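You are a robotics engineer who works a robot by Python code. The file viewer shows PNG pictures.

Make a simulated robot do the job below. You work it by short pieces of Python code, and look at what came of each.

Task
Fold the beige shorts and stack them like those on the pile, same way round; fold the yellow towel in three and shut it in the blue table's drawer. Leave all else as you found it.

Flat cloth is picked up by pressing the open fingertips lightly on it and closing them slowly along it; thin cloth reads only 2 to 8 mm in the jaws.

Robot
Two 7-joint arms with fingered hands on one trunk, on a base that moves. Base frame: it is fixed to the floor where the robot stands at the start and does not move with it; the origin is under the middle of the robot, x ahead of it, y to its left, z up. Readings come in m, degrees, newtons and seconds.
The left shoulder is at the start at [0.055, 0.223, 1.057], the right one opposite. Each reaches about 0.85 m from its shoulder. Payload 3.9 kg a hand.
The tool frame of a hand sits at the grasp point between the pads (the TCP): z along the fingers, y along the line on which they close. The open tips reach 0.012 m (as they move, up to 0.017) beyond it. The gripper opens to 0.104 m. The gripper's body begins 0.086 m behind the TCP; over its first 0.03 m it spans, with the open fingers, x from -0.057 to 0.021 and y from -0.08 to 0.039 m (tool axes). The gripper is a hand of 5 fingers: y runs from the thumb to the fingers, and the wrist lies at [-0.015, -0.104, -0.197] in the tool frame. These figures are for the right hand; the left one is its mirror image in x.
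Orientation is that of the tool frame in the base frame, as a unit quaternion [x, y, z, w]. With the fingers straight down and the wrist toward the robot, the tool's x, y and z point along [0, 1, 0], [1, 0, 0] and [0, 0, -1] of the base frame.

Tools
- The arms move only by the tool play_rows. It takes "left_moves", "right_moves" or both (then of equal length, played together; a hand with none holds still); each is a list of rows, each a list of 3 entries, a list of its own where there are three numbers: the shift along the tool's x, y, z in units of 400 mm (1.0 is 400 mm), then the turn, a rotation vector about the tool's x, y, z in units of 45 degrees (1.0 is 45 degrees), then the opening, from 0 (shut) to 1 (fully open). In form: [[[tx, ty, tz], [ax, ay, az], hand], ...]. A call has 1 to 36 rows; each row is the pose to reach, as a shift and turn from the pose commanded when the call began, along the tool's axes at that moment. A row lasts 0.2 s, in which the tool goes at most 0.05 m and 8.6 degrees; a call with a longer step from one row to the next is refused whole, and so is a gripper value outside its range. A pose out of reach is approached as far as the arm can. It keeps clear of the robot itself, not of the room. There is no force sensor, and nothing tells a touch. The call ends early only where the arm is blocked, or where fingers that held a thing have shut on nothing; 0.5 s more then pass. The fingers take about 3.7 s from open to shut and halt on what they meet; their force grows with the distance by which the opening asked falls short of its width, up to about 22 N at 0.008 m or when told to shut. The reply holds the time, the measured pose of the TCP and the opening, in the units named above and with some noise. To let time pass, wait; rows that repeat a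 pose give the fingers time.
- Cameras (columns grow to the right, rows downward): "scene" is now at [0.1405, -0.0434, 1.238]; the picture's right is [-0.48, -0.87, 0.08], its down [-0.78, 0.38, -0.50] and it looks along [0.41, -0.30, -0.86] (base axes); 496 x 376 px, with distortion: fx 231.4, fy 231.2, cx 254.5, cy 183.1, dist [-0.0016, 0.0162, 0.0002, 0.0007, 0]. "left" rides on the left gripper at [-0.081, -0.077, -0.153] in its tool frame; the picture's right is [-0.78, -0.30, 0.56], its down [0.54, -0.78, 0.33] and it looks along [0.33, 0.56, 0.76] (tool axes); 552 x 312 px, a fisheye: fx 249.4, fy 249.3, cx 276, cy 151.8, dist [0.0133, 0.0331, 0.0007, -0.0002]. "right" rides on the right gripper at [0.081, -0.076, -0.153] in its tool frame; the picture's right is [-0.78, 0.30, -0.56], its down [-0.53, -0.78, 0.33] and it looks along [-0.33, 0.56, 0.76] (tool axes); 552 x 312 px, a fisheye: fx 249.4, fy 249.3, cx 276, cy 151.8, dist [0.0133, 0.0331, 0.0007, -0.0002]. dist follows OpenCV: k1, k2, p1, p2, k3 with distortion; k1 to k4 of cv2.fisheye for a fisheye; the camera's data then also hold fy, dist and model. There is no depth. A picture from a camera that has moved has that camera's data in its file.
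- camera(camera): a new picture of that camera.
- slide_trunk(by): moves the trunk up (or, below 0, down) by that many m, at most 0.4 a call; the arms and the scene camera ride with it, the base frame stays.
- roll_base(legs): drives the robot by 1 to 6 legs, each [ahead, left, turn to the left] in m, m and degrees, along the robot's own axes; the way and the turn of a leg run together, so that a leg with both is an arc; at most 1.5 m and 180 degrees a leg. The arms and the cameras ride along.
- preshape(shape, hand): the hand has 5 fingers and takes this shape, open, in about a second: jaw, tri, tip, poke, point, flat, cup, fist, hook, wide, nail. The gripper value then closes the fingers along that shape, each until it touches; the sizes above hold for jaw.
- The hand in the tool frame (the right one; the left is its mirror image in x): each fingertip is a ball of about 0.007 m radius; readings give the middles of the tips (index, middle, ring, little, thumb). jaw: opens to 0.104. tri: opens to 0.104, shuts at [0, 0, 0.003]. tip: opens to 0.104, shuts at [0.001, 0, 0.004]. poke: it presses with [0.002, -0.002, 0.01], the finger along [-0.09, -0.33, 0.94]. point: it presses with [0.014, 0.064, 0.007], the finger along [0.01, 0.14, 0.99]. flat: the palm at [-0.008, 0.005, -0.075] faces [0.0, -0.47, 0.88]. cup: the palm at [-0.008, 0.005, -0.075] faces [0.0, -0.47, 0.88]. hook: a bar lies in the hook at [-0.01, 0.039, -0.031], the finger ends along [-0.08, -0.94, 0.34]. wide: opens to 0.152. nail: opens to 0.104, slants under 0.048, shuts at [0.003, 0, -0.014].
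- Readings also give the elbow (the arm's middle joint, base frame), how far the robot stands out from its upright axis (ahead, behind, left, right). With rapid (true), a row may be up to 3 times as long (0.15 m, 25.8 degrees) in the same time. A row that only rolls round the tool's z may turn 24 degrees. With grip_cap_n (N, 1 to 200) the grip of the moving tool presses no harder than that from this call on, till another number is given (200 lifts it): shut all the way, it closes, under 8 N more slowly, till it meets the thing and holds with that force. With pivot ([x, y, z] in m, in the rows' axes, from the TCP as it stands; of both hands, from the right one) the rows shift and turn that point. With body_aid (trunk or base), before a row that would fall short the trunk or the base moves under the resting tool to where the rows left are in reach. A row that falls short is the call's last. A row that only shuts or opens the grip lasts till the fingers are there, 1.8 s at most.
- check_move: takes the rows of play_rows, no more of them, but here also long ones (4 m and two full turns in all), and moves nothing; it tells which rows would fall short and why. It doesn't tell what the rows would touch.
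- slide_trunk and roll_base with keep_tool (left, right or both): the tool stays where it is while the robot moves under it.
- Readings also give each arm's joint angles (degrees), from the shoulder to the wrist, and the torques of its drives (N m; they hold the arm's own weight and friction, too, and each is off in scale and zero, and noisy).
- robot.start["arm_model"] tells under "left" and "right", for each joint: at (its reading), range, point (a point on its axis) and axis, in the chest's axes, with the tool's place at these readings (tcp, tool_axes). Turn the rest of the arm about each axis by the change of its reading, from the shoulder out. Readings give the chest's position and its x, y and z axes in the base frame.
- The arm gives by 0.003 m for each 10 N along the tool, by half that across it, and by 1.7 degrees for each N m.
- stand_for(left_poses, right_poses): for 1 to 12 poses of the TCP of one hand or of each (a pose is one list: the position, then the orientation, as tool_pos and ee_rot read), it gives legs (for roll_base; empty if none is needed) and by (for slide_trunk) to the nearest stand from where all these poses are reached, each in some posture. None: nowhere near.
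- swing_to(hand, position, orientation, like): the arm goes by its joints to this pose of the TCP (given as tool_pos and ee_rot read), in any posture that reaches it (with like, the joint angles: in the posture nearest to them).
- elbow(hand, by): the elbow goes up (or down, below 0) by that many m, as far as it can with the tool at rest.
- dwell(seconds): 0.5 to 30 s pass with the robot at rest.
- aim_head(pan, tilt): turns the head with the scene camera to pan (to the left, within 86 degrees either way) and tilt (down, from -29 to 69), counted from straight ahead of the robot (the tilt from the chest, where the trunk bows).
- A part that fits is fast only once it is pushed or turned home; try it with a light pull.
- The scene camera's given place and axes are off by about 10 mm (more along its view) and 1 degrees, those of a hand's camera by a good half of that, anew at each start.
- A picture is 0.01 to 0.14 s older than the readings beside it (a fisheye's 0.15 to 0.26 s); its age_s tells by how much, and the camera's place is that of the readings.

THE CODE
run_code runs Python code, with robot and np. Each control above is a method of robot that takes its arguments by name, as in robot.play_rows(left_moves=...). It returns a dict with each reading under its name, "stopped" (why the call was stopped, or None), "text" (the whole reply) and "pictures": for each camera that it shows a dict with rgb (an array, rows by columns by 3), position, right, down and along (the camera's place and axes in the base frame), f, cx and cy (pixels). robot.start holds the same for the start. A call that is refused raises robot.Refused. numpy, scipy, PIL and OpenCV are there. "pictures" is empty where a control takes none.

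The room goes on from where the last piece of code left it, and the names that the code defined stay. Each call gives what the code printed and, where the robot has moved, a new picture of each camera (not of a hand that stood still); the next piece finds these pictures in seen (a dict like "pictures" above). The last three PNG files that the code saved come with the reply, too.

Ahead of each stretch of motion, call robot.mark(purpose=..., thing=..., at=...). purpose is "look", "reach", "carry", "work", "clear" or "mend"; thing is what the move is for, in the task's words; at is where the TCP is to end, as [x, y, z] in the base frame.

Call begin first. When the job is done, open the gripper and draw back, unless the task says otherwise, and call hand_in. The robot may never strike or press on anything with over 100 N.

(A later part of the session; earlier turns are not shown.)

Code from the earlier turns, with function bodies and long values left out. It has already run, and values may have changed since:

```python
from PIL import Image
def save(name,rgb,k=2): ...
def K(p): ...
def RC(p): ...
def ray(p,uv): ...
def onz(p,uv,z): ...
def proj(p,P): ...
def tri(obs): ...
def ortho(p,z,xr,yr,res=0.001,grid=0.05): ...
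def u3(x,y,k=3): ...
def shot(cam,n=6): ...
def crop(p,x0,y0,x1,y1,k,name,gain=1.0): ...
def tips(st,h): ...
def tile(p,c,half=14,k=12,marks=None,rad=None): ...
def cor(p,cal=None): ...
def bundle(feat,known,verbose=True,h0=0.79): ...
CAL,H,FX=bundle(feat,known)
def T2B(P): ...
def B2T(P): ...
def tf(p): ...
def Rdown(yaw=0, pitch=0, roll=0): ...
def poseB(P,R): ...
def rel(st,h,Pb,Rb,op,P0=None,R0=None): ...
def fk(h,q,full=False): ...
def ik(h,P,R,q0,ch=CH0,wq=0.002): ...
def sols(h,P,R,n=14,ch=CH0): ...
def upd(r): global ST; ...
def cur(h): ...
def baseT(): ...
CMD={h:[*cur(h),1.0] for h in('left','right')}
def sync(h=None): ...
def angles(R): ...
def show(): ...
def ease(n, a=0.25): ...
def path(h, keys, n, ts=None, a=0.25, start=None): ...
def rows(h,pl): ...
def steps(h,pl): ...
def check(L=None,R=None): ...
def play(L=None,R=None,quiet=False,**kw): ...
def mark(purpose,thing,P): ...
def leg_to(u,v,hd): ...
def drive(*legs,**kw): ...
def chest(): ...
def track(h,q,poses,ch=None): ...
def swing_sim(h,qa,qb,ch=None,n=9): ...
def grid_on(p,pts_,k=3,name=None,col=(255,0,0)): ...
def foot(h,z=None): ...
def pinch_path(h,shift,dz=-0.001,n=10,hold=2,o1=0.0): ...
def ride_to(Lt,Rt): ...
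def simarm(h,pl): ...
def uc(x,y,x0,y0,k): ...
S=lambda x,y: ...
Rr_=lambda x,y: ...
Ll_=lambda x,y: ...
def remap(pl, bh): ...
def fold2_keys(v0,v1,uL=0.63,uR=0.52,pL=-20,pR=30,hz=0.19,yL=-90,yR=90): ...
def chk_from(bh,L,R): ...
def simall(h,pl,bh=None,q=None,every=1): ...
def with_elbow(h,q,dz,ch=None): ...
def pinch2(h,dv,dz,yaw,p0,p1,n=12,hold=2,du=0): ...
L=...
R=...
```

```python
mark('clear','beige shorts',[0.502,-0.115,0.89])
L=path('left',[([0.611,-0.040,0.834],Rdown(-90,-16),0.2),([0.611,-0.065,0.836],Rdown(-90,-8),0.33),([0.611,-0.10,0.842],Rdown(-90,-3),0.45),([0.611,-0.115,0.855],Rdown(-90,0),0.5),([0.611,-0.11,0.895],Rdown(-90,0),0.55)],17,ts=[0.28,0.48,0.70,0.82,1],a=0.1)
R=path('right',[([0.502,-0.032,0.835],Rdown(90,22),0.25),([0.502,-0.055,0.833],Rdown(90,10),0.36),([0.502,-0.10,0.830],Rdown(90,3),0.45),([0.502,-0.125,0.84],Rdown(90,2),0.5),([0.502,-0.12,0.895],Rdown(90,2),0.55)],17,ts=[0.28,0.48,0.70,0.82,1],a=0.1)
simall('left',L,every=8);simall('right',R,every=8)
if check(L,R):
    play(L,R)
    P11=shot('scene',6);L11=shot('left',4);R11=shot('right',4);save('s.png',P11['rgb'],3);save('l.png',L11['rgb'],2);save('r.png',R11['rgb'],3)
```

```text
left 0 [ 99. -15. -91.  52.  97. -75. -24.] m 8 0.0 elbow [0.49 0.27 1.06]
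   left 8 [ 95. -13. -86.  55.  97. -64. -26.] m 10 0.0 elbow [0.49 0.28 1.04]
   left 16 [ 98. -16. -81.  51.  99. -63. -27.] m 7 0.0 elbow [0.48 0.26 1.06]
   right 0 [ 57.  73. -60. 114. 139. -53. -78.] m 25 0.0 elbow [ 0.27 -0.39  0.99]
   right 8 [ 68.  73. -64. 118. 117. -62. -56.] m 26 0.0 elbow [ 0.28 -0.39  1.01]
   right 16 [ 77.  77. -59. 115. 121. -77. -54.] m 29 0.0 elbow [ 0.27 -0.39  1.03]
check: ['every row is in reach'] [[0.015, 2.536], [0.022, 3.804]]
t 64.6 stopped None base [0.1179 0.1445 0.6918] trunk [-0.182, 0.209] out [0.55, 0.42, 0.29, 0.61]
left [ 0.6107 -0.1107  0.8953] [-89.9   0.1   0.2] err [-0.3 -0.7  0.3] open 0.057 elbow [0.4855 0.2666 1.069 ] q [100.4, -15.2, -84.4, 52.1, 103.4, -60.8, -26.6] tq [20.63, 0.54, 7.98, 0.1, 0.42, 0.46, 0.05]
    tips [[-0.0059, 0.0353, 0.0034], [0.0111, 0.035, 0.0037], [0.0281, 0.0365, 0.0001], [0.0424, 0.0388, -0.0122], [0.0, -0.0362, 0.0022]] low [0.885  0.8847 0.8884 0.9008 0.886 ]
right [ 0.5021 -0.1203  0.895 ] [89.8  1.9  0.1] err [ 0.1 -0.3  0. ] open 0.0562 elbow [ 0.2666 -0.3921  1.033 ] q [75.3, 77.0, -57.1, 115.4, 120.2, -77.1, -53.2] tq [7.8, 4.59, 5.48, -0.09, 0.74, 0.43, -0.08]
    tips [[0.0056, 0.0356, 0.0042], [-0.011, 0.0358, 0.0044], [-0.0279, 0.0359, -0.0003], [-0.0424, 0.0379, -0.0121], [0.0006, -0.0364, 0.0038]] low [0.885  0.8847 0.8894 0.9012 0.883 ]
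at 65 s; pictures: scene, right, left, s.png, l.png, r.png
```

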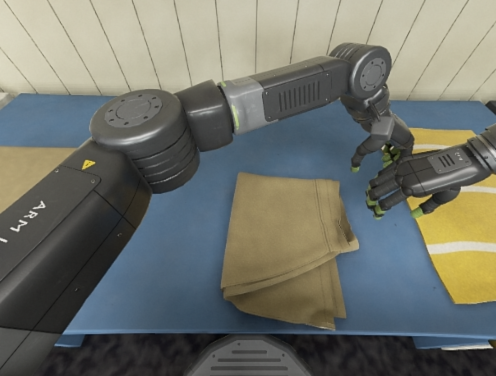

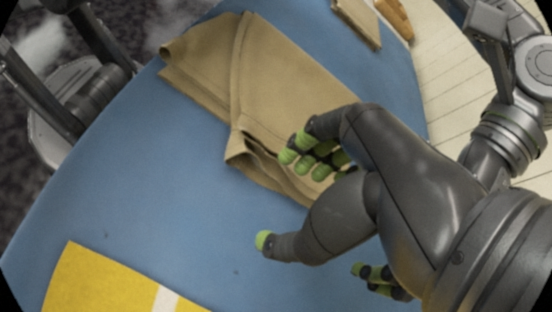

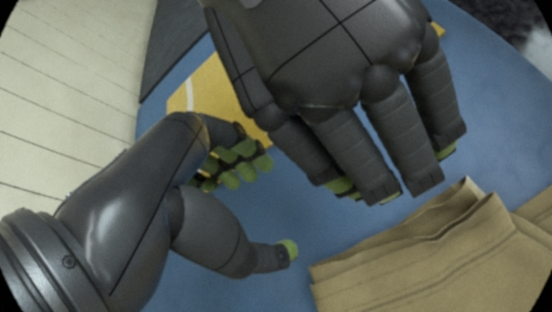

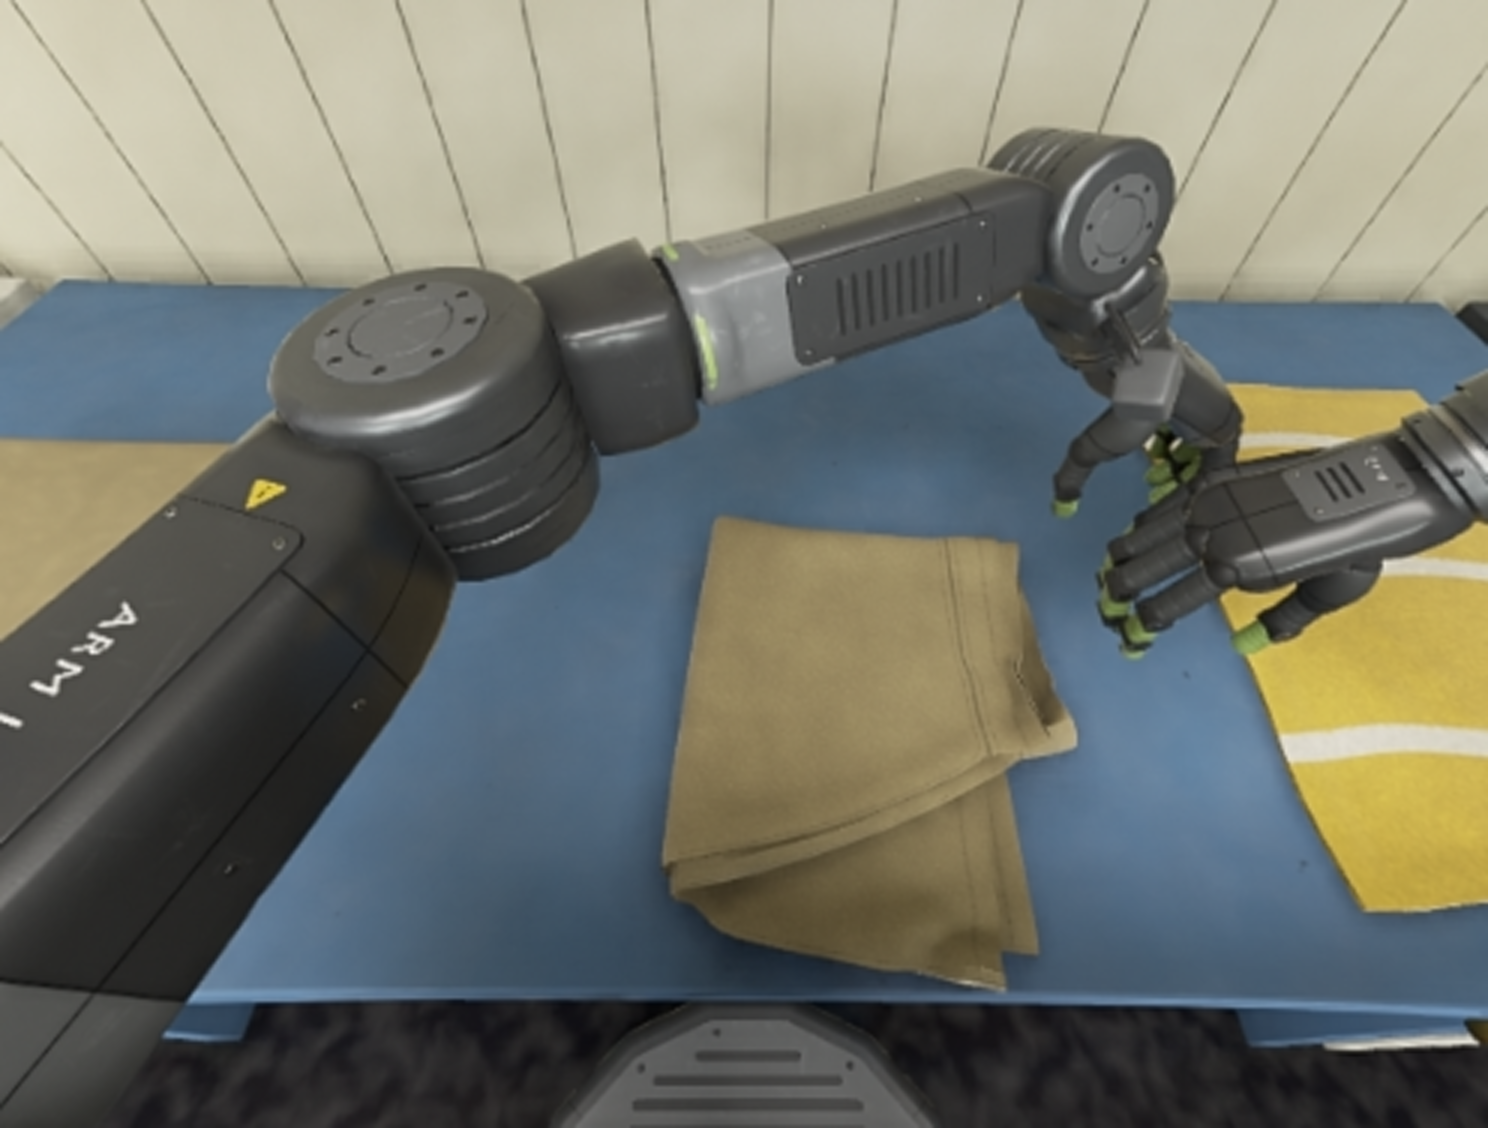

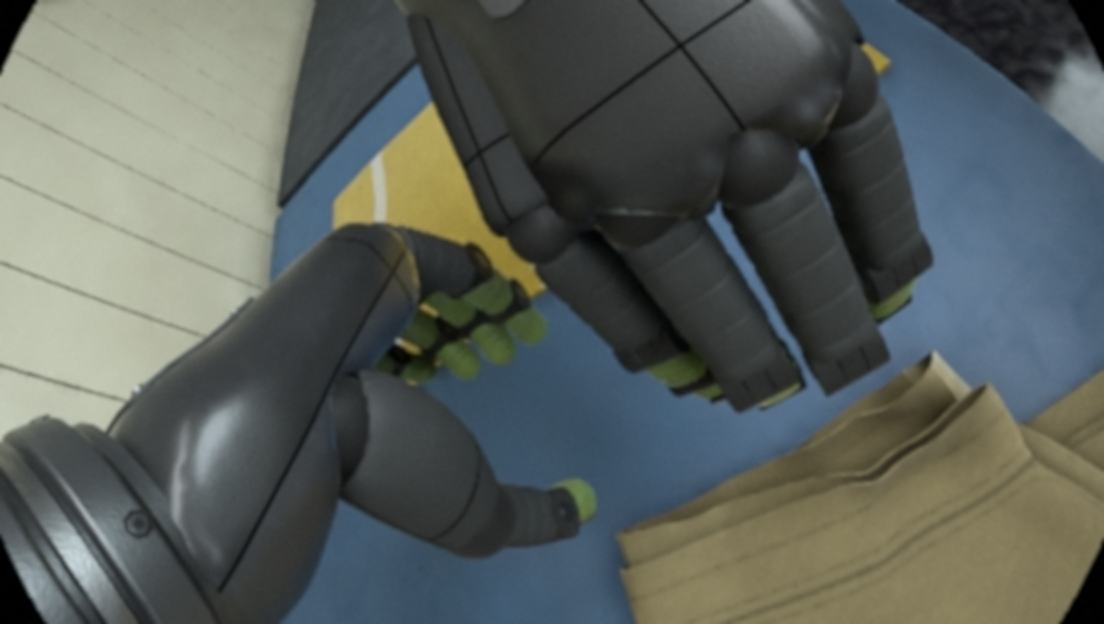

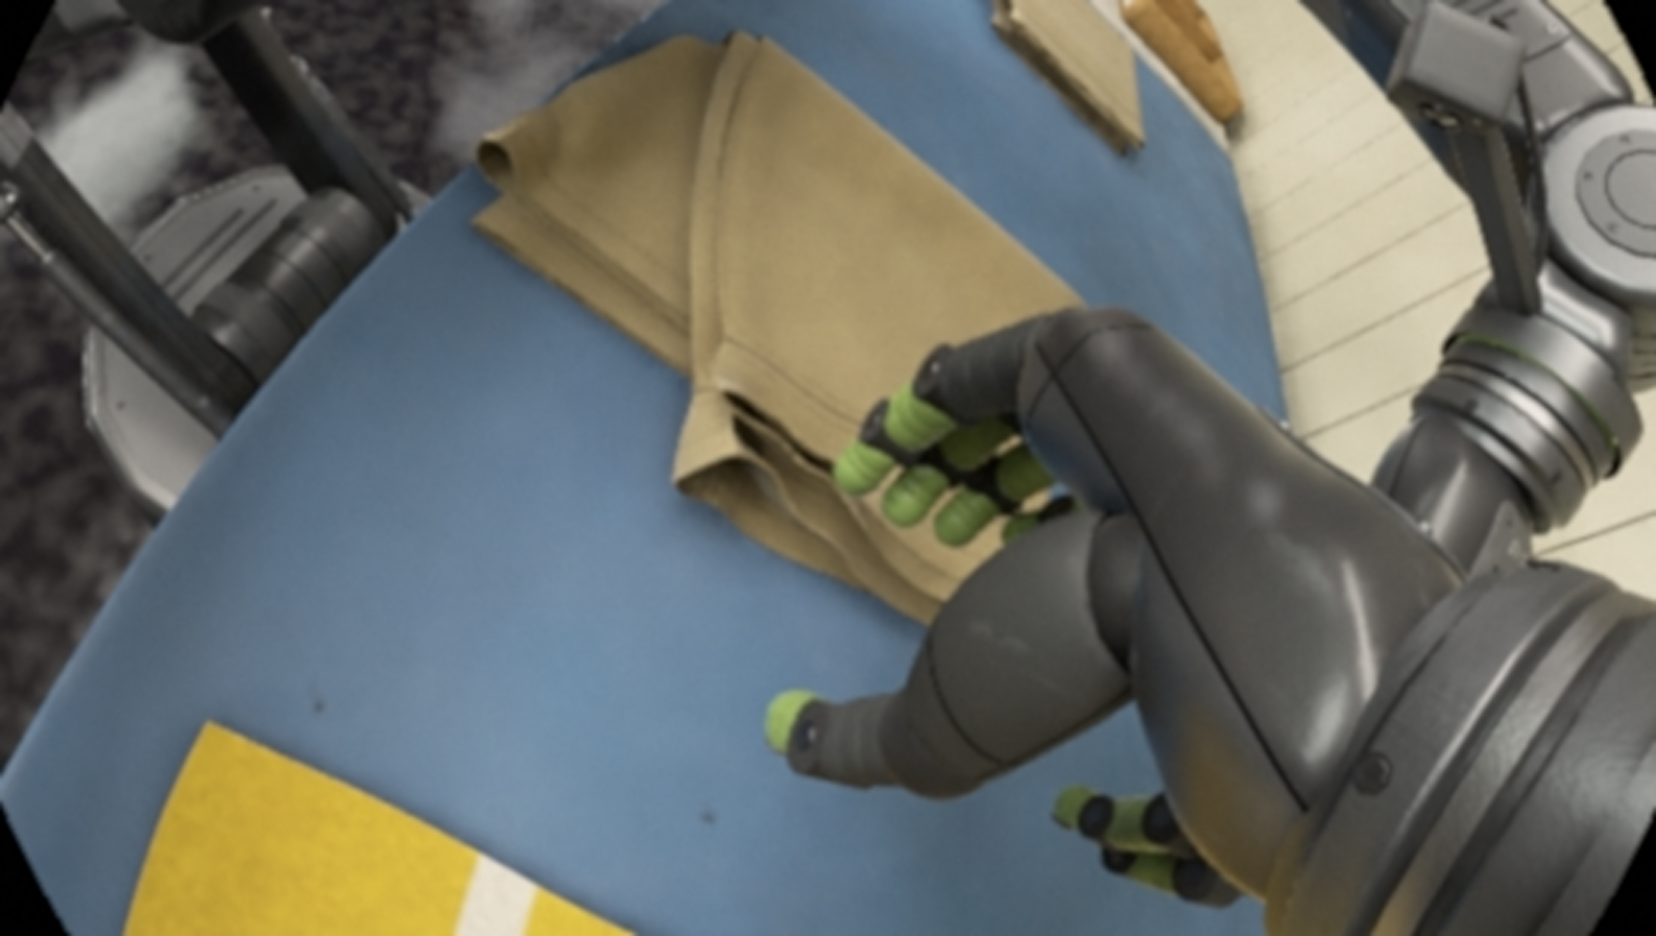

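```python
tP,tR,tL=tf(P11),tf(R11),tf(L11)
print('fold near corner',tri([(tP,u3(665,862)),(tR,u3(760,38))]))
print('waist top near',tri([(tP,u3(1038,738)),(tR,u3(715,385)),(tL,u3(988,385,2))]))
print('waist low near',tri([(tP,u3(1076,742)),(tR,u3(675,480)),(tL,u3(935,352,2))]))
print('waist far',tri([(tP,u3(1018,544)),(tL,u3(618,535,2))]))
print('hem top',tri([(tP,u3(1005,990)),(tR,u3(478,148))]))
print('hem low',tri([(tP,u3(1039,953)),(tR,u3(472,218))]))
Image.fromarray(ortho(tP,H+0.02,(0.3,0.72),(-0.15,0.3),res=0.0005)).save('o1.png')
```

```text
fold near corner (array([0.3856, 0.1958, 0.8201]), [0.001982416974162479, 0.001982416974162547])
waist top near (array([ 0.4598, -0.0426,  0.8327]), [0.0044047539115008765, 0.0027958447142184574, 0.004352440563690571])
waist low near (array([ 0.4657, -0.0722,  0.8139]), [0.0021406923242839222, 0.0022162797811676135, 0.00014851845394224327])
waist far (array([ 0.6333, -0.0669,  0.8213]), [0.0004496283265679112, 0.0004496283265680817])
hem top (array([0.3258, 0.0057, 0.8135]), [0.00025990231940226327, 0.0002599023194021911])
hem low (array([ 0.344 , -0.02  ,  0.8066]), [0.0009160161609026829, 0.0009160161609027783])
at 65 s; pictures: o1.png
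```

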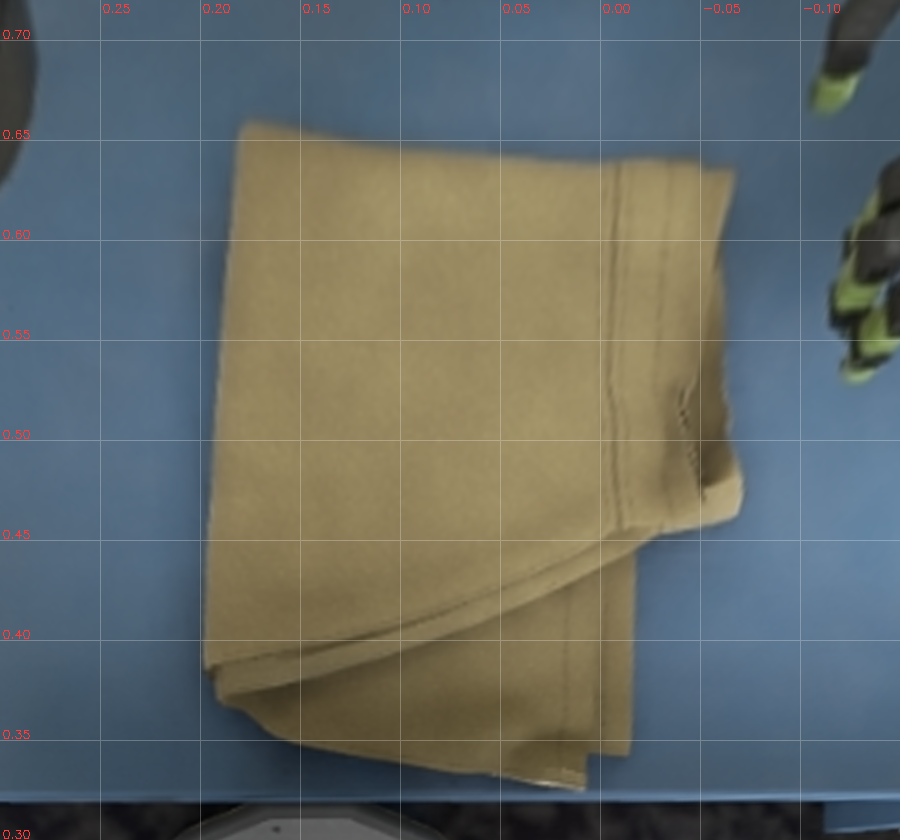

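```python
def jawpose(h,yaw,inner,d,dzio,outer_is_fingers):
    # inner: centre of the inner tip; outer tip is d away along the closing line and dzio lower
    ang=np.degrees(np.arcsin(dzio/d)); R=Rdown(yaw,0)
    th=np.array([0,-d/2,0.0025]); fi=np.array([0,d/2,0.004])
    corr=np.degrees(np.arctan(0.0015/max(d,0.05)))
    R=Rdown(yaw,(-ang if outer_is_fingers else ang)+corr)
    return np.array(inner)-R@(th if outer_is_fingers else fi),R
def foldv(u): return 0.198+(u-0.385)*(0.180-0.198)/(0.657-0.385)
uL,uR=0.610,0.425
inL=np.array([uL-0.004,foldv(uL)+0.011-0.071,0.8005+0.007+0.012]); inR=np.array([uR-0.004,foldv(uR)+0.011-0.071,0.8005+0.007+0.012])
PL,RL_=jawpose('left',-93.8,inL,0.072,0.013,False); PR,RR_=jawpose('right',86.2,inR,0.072,0.013,True)
print(PL,angles(RL_),PR,angles(RR_))
up=np.array([0,0,0.035])
mark('reach','beige shorts',PR)
L=path('left',[(PL+[0,-0.08,0.075],Rdown(-93,8),0.55),(PL+up,RL_,0.55)],12)
R=path('right',[(PR+[0.01,-0.08,0.075],Rdown(87,-6),0.55),(PR+up,RR_,0.55)],12)
simall('left',L,every=20);simall('right',R,every=20)
if check(L,R):
    play(L,R)
    L12=shot('left',4);R12=shot('right',4)
    grid_on(L12,np.r_[foot('left',H+0.018)[:4],foot('left',H+0.008)[4:]],name='l.png');grid_on(R12,np.r_[foot('right',H+0.008)[:4],foot('right',H+0.018)[4:]],name='r.png')
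```

```text
[0.6084 0.1591 0.8162] [-93.8  11.6   0. ] [0.4234 0.1712 0.8162] [86.2 -9.2 -0. ]
   left 0 [100. -13. -84.  54. 104. -61. -27.] m 10 0.0 elbow [0.49 0.27 1.07]
   left 11 [ 85.  34. -77.  93. 112. -58. -46.] m 51 0.0 elbow [0.45 0.54 1.  ]
   right 0 [ 75.  77. -57. 117. 119. -76. -51.] m 27 0.0 elbow [ 0.27 -0.39  1.03]
   right 11 [ 86.  24. -77. 128.  78. -77.  17.] m 16 0.0 elbow [ 0.48 -0.19  1.  ]
check: ['every row is in reach'] [[0.029, 1.276], [0.033, 1.22]]
t 68.3 stopped None base [0.1179 0.1445 0.6918] trunk [-0.182, 0.209] out [0.57, 0.42, 0.46, 0.41]
left [0.6079 0.159  0.8511] [-94.1  11.4   0.2] err [-0.5 -0.1 -0.1] open 0.057 elbow [0.4478 0.539  0.996 ] q [85.0, 34.2, -76.3, 93.1, 110.7, -58.8, -45.2] tq [19.02, 1.12, 9.33, 0.99, 0.61, 0.62, 0.03]
    tips [[-0.0059, 0.0353, 0.0034], [0.0111, 0.035, 0.0037], [0.0281, 0.0365, 0.0001], [0.0424, 0.0388, -0.0122], [0.0, -0.0362, 0.0022]] low [0.8477 0.8474 0.8513 0.8638 0.8348]
right [0.4242 0.1714 0.8501] [86.3 -9.1  0.1] err [ 0.8  0.2 -1.1] open 0.0562 elbow [ 0.4782 -0.1957  1.003 ] q [87.4, 24.9, -78.4, 128.7, 78.0, -74.9, 16.6] tq [11.57, 0.62, 5.56, 0.72, -0.04, 0.56, -0.11]
    tips [[0.0056, 0.0356, 0.0042], [-0.011, 0.0358, 0.0044], [-0.0279, 0.0359, -0.0003], [-0.0424, 0.0379, -0.0121], [0.0006, -0.0364, 0.0038]] low [0.8333 0.8331 0.8377 0.849  0.8451]
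at 68 s; pictures: scene, right, left, l.png, r.png
```

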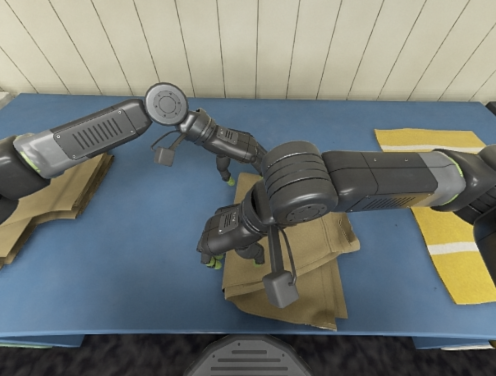

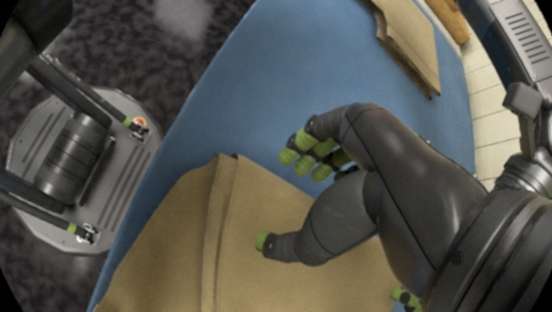

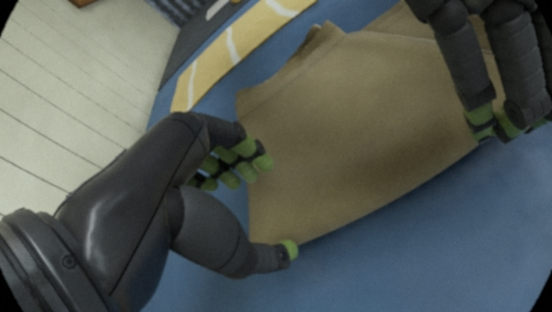

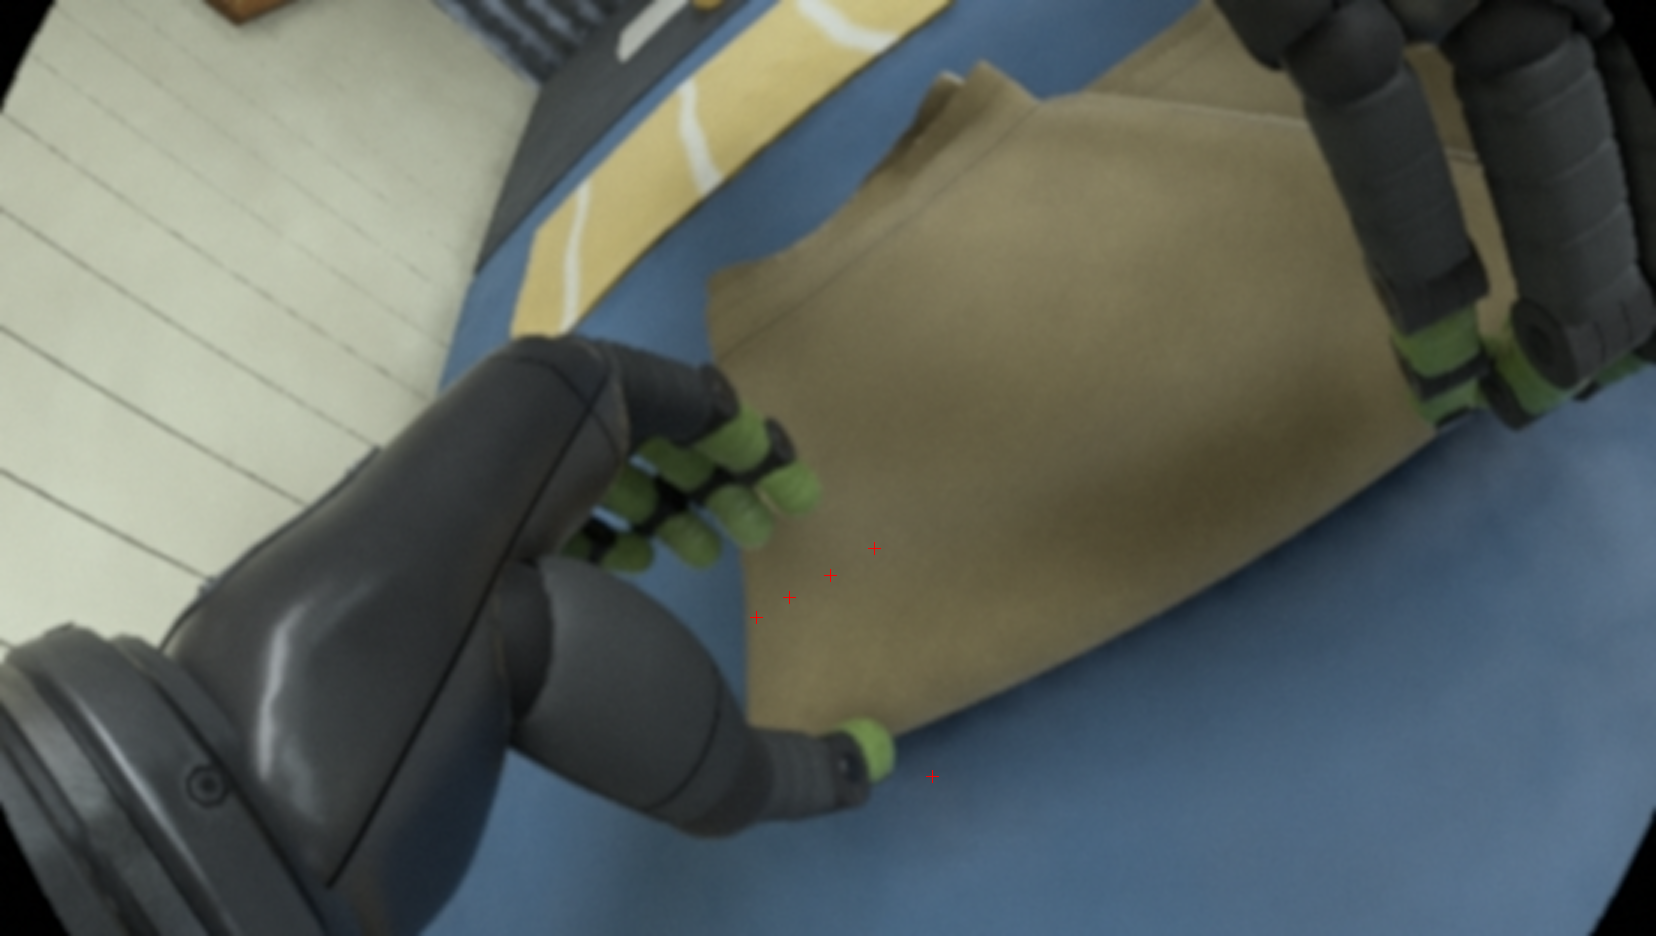

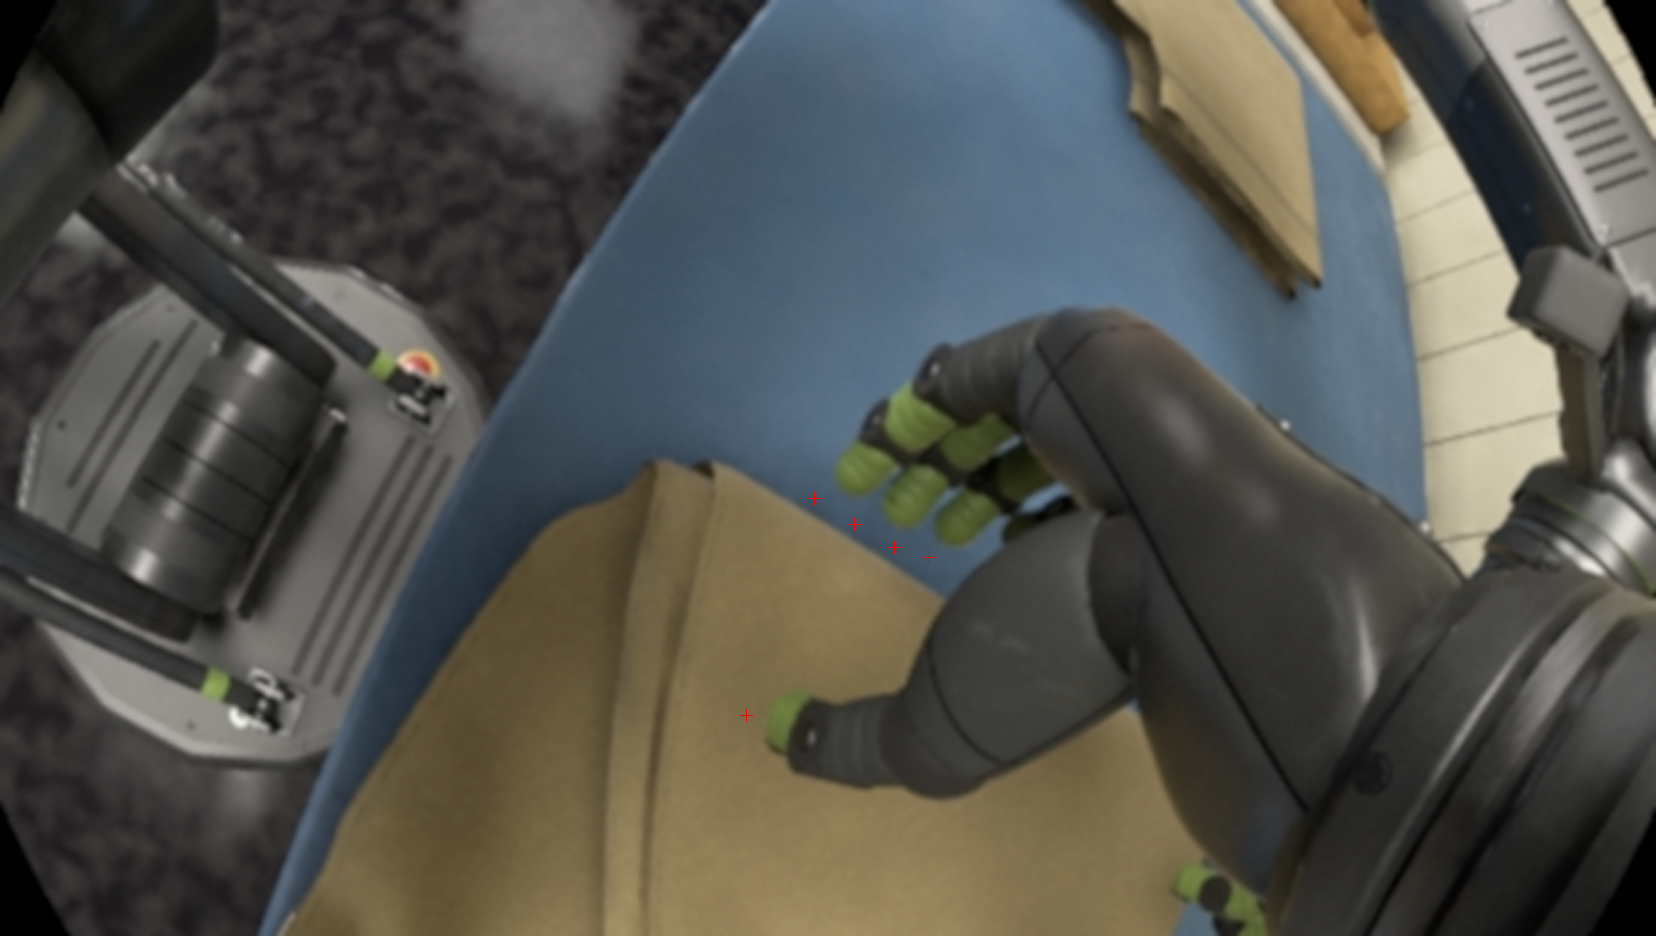

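```python
def scoop(h,yaw,inner,o0,dzio,outer_is_fingers,dmin=0.032,n=12,nd=5,hold=2,extra=0.0):
    d0=0.104*o0+0.015
    P,R=jawpose(h,yaw,inner,d0,dzio,outer_is_fingers)
    out=path(h,[(P,R,o0)],nd)
    for i in range(1,n+2):
        oa=o0*(1-min(1,i/n)); o=o0*(1-min(1,max(0,(i-1)/n)))
        d=max(dmin,0.104*oa+0.015)
        P,R=jawpose(h,yaw,inner,d,dzio,outer_is_fingers)
        P=P+R[:,1]*(-1 if outer_is_fingers else 1)*extra*min(1,i/n)
        out.append((P,R,o))
    return out+[out[-1]]*hold
mark('carry','beige shorts',[0.49,0.765,0.86])
L=scoop('left',-93.8,inL-[0,0,0.0005],0.55,0.0125,False);R=scoop('right',86.2,inR,0.55,0.0125,True,extra=0.003)
print(L[-1][0],angles(L[-1][1]),R[-1][0],angles(R[-1][1]))
simall('left',L,every=30);simall('right',R,every=30)
if check(L,R):
    play(L,R)
    L12=shot('left',4);R12=shot('right',4)
    crop(L12,180,60,552,312,4,'l.png',1.5);crop(R12,120,80,450,312,4,'r.png',1.5)
```

```text
[0.6071 0.1393 0.8159] [-93.8  24.7   0. ] [0.4219 0.1483 0.8171] [ 86.2 -21.3  -0. ]
   left 0 [ 84.  34. -77.  92. 111. -58. -45.] m 52 0.0 elbow [0.45 0.54 0.99]
   left 19 [ 73.  34. -71.  90. 118. -52. -59.] m 46 0.0 elbow [0.43 0.54 0.94]
   right 0 [ 87.  25. -79. 129.  77. -75.  16.] m 15 0.0 elbow [ 0.48 -0.2   1.  ]
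   right 19 [ 88.  22. -84. 126.  78. -82.  17.] m 18 0.0 elbow [ 0.49 -0.18  1.  ]
check: ['every row is in reach'] [[0.009, 2.749], [0.008, 2.749]]
t 73.2 stopped None base [0.1178 0.1445 0.6918] trunk [-0.182, 0.209] out [0.57, 0.42, 0.47, 0.38]
left [0.6064 0.1394 0.8177] [-93.9  24.8   0.1] err [-0.6  0.1  1.8] open 0.0102 elbow [0.4294 0.5392 0.942 ] q [73.2, 34.3, -71.0, 90.5, 117.9, -51.7, -59.0] tq [17.47, 0.79, 8.32, 1.0, 0.34, 0.45, -0.05]
    tips [[-0.0064, 0.0126, 0.0044], [0.0114, 0.0117, 0.0034], [0.0268, 0.0098, 0.0013], [0.0431, 0.0088, -0.0119], [-0.0013, -0.008, 0.0007]] low [0.812  0.8125 0.8137 0.8253 0.8067]
right [0.4228 0.1495 0.8182] [ 86.4 -21.3  -0.1] err [0.9 1.1 1.1] open 0.0158 elbow [ 0.4863 -0.1739  1.004 ] q [88.4, 21.1, -83.9, 125.4, 78.4, -82.5, 17.3] tq [10.51, 0.14, 3.29, 0.91, 0.2, 0.01, -0.02]
    tips [[0.0049, 0.016, 0.0039], [-0.0113, 0.0163, 0.0028], [-0.0275, 0.0139, 0.0013], [-0.0423, 0.0148, -0.0123], [0.0012, -0.0078, 0.0004]] low [0.8017 0.8027 0.805  0.8173 0.8137]
at 73 s; pictures: scene, right, left, l.png, r.png
```

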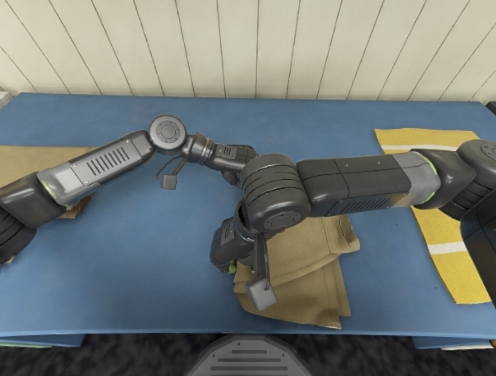

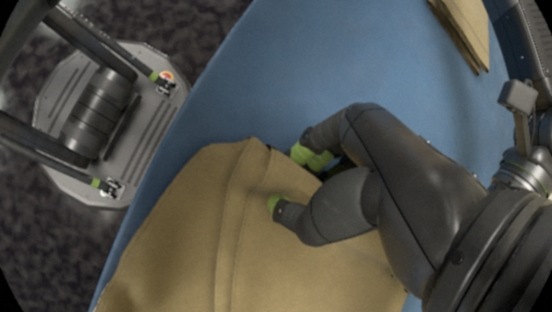

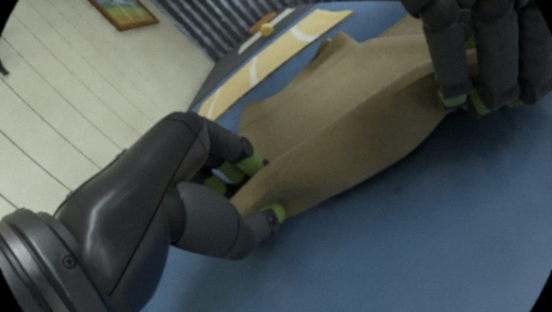

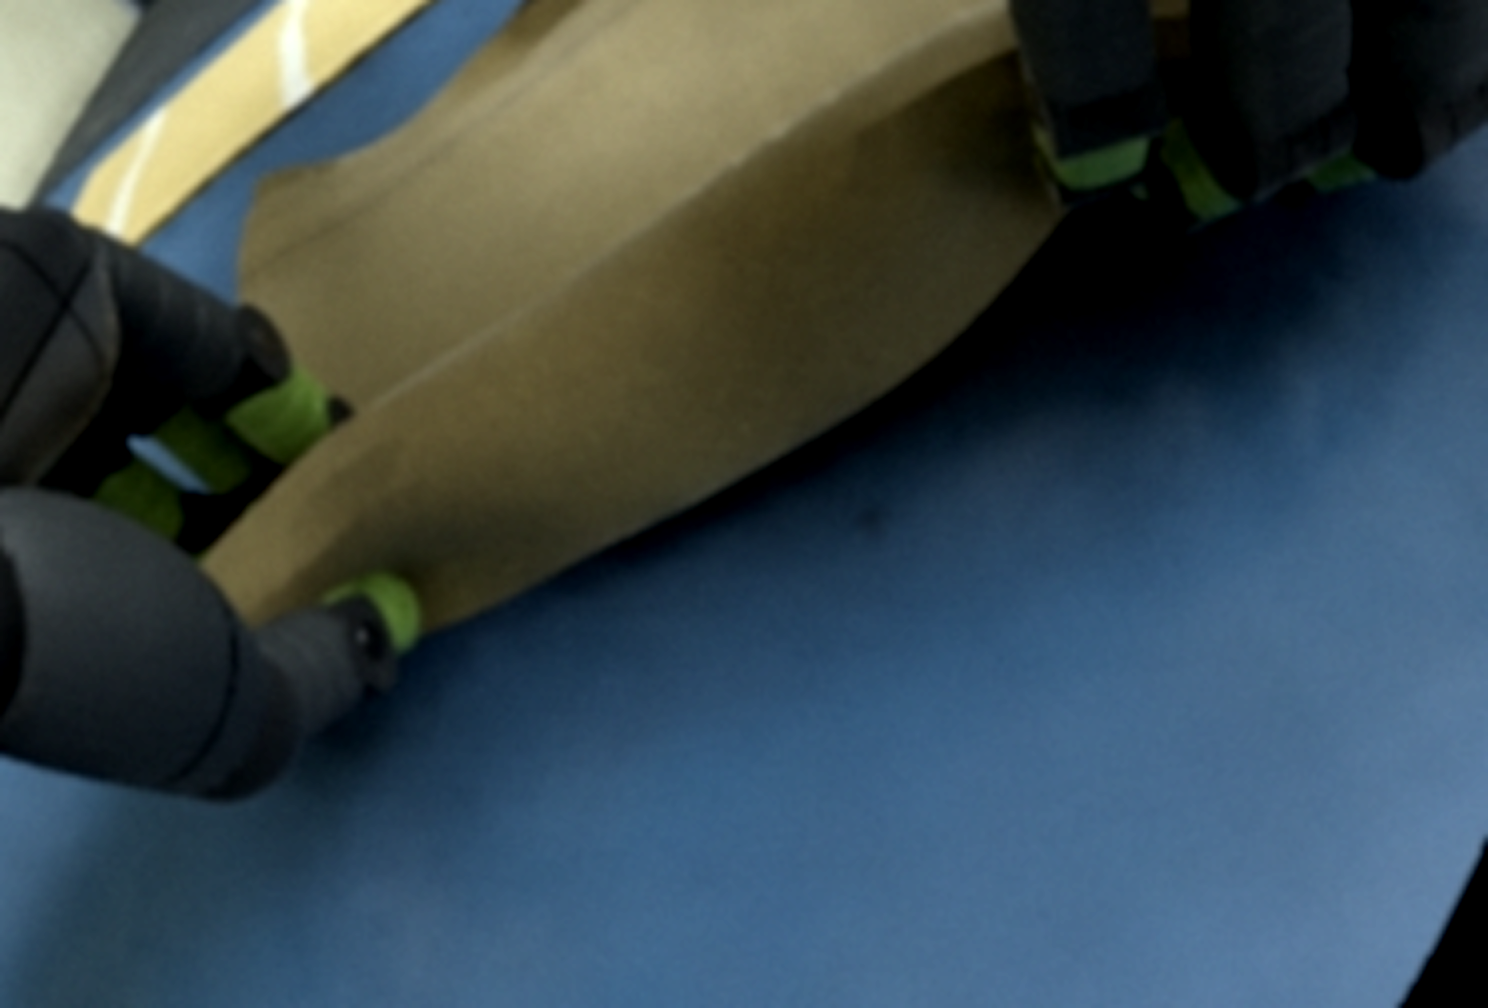

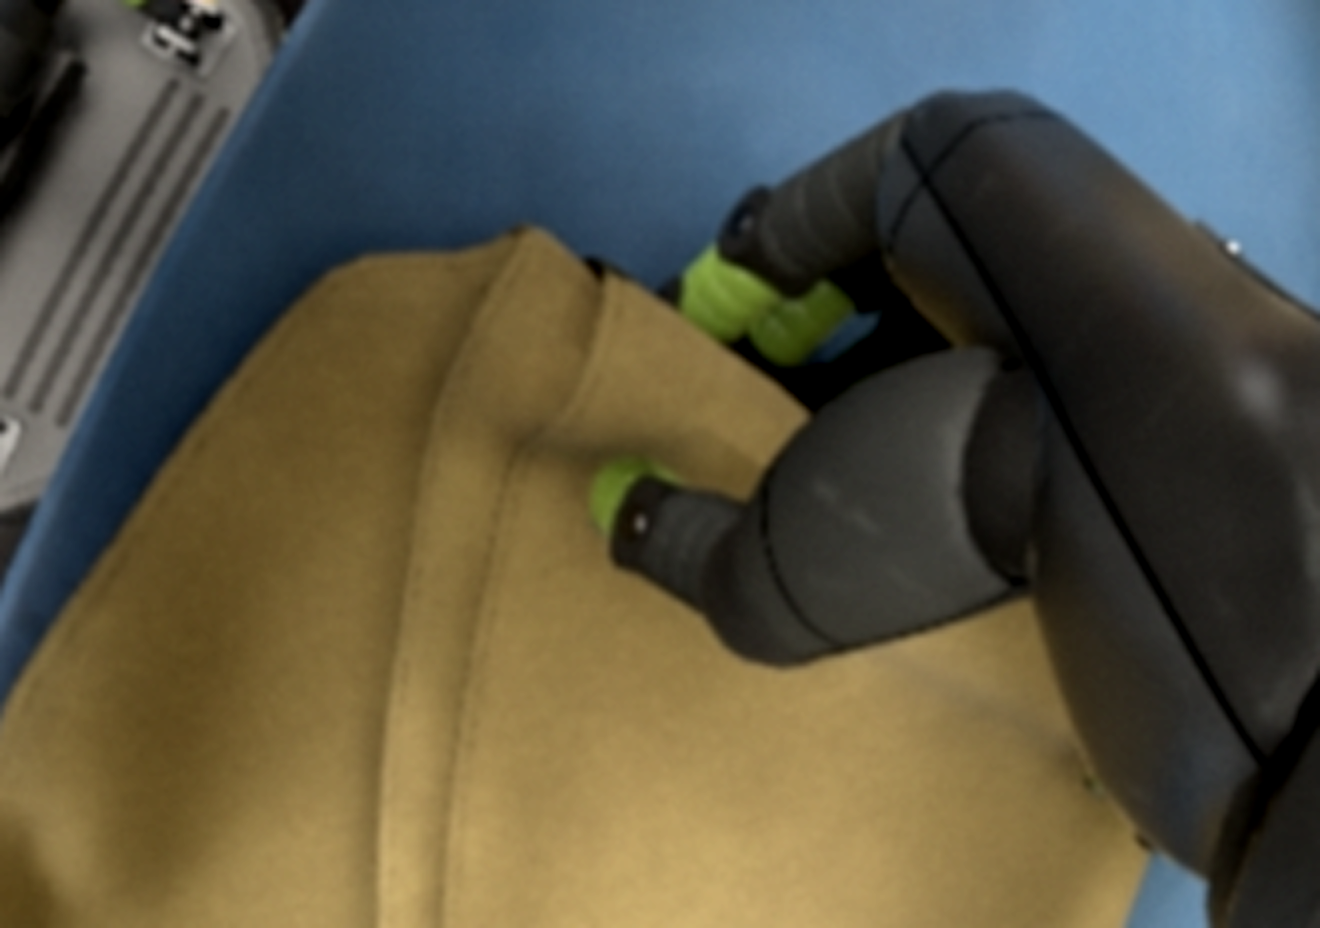

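```python
L=path('left',[([0.608,0.125,0.87],Rdown(-93.5,22),0),([0.635,0.07,0.98],Rdown(-91.5,16),0),([0.675,0.04,1.07],Rdown(-89.4,12),0)],13)
R=path('right',[([0.424,0.134,0.87],Rdown(86.5,-19),0),([0.451,0.073,0.98],Rdown(88.5,-14),0),([0.492,0.037,1.07],Rdown(90.6,-10),0)],13)
bh=np.array([0.12,0.605,0.0])
def lay(u,vend,yaw,p0,p1):
    return [([u,0.505+vend-0.753,1.07],Rdown(yaw,p0),0),([u,vend-0.185,1.025],Rdown(yaw,p0+(p1-p0)*.3),0),([u,vend-0.10,0.945],Rdown(yaw,p0+(p1-p0)*.7),0),([u,vend-0.03,0.88],Rdown(yaw,p1),0),([u,vend,0.853],Rdown(yaw,p1),0)]
LL=lay(0.677,0.753,-89.4,12,27);RRl=lay(0.494,0.750,90.6,-10,-23)
t=robot.check_move(left_moves=rows('left',L+remap(LL,bh)),right_moves=rows('right',R+remap(RRl,bh)))['text'].split('\n');print(t[0])
qa=simall('left',L,every=30);simall('left',LL,bh,q=qa,every=2)
qa=simall('right',R,every=30);simall('right',RRl,bh,q=qa,every=2)
if check(L,R) and t[0].startswith('every'):
    play(L,R)
    save('s.png',shot('scene',3)['rgb'],3);save('l.png',shot('left',3)['rgb'],2);save('r.png',shot('right',3)['rgb'],2)
```

```text
every row is in reach
   left 0 [ 74.  34. -71.  90. 117. -52. -58.] m 47 0.0 elbow [0.43 0.54 0.95]
   left 12 [110.   6. -72.  55. 118. -73. -37.] m 29 0.0 elbow [0.49 0.39 1.13]
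   left 0 [110.   7. -72.  57. 118. -73. -37.] m 30 0.0 elbow [0.5  0.85 1.13]
   left 2 [ 88.  35. -66.  79. 123. -65. -53.] m 41 0.0 elbow [0.46 1.   1.01]
   left 4 [ 74.  44. -61.  74. 130. -70. -73.] m 34 0.0 elbow [0.41 1.05 0.96]
   right 0 [ 89.  22. -83. 126.  79. -83.  17.] m 18 0.0 elbow [ 0.49 -0.18  1.01]
   right 12 [106.  39. -55. 109. 117. -98. -10.] m 17 0.0 elbow [ 0.44 -0.27  1.1 ]
   right 0 [106.  38. -55. 108. 116. -98. -10.] m 17 0.0 elbow [0.44 0.2  1.11]
   right 2 [101.  14. -73. 104.  96. -88.   1.] m 27 0.0 elbow [0.5  0.33 1.08]
   right 4 [ 96.  -5. -84.  89.  86. -82.   2.] m 18 0.0 elbow [0.5  0.43 1.04]
check: ['every row is in reach'] [[0.027, 1.335], [0.028, 1.162]]
t 77.1 stopped None base [0.1179 0.1445 0.6918] trunk [-0.182, 0.209] out [0.62, 0.42, 0.32, 0.49]
left [0.6743 0.04   1.0701] [-89.4  12.1  -0.1] err [-0.7  0.   0.1] open 0.0062 elbow [0.4937 0.3909 1.129 ] q [110.3, 6.8, -72.1, 57.0, 118.5, -72.2, -36.9] tq [22.49, 1.44, 8.59, -0.5, 0.54, 0.85, -0.01]
    tips [[-0.0088, 0.0119, 0.0041], [0.0103, 0.0095, 0.0033], [0.0285, 0.0057, 0.0009], [0.0423, 0.0071, -0.0121], [-0.0017, -0.0079, 0.0018]] low [1.0616 1.0619 1.0634 1.0764 1.0597]
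right [0.4921 0.0369 1.0694] [ 90.7 -10.    0.1] err [ 0.1 -0.1 -0.6] open 0.0146 elbow [ 0.4412 -0.2672  1.106 ] q [106.7, 38.7, -55.2, 108.9, 116.8, -98.0, -9.5] tq [12.42, -0.1, 4.99, -1.84, 0.41, 0.61, -0.01]
    tips [[0.0062, 0.0148, 0.0034], [-0.0114, 0.0141, 0.0026], [-0.0276, 0.0115, 0.0005], [-0.0437, 0.0131, -0.0116], [0.0023, -0.006, 0.0]] low [1.0565 1.0574 1.0599 1.0715 1.0634]
at 78 s; pictures: scene, right, left, s.png, l.png, r.png
```

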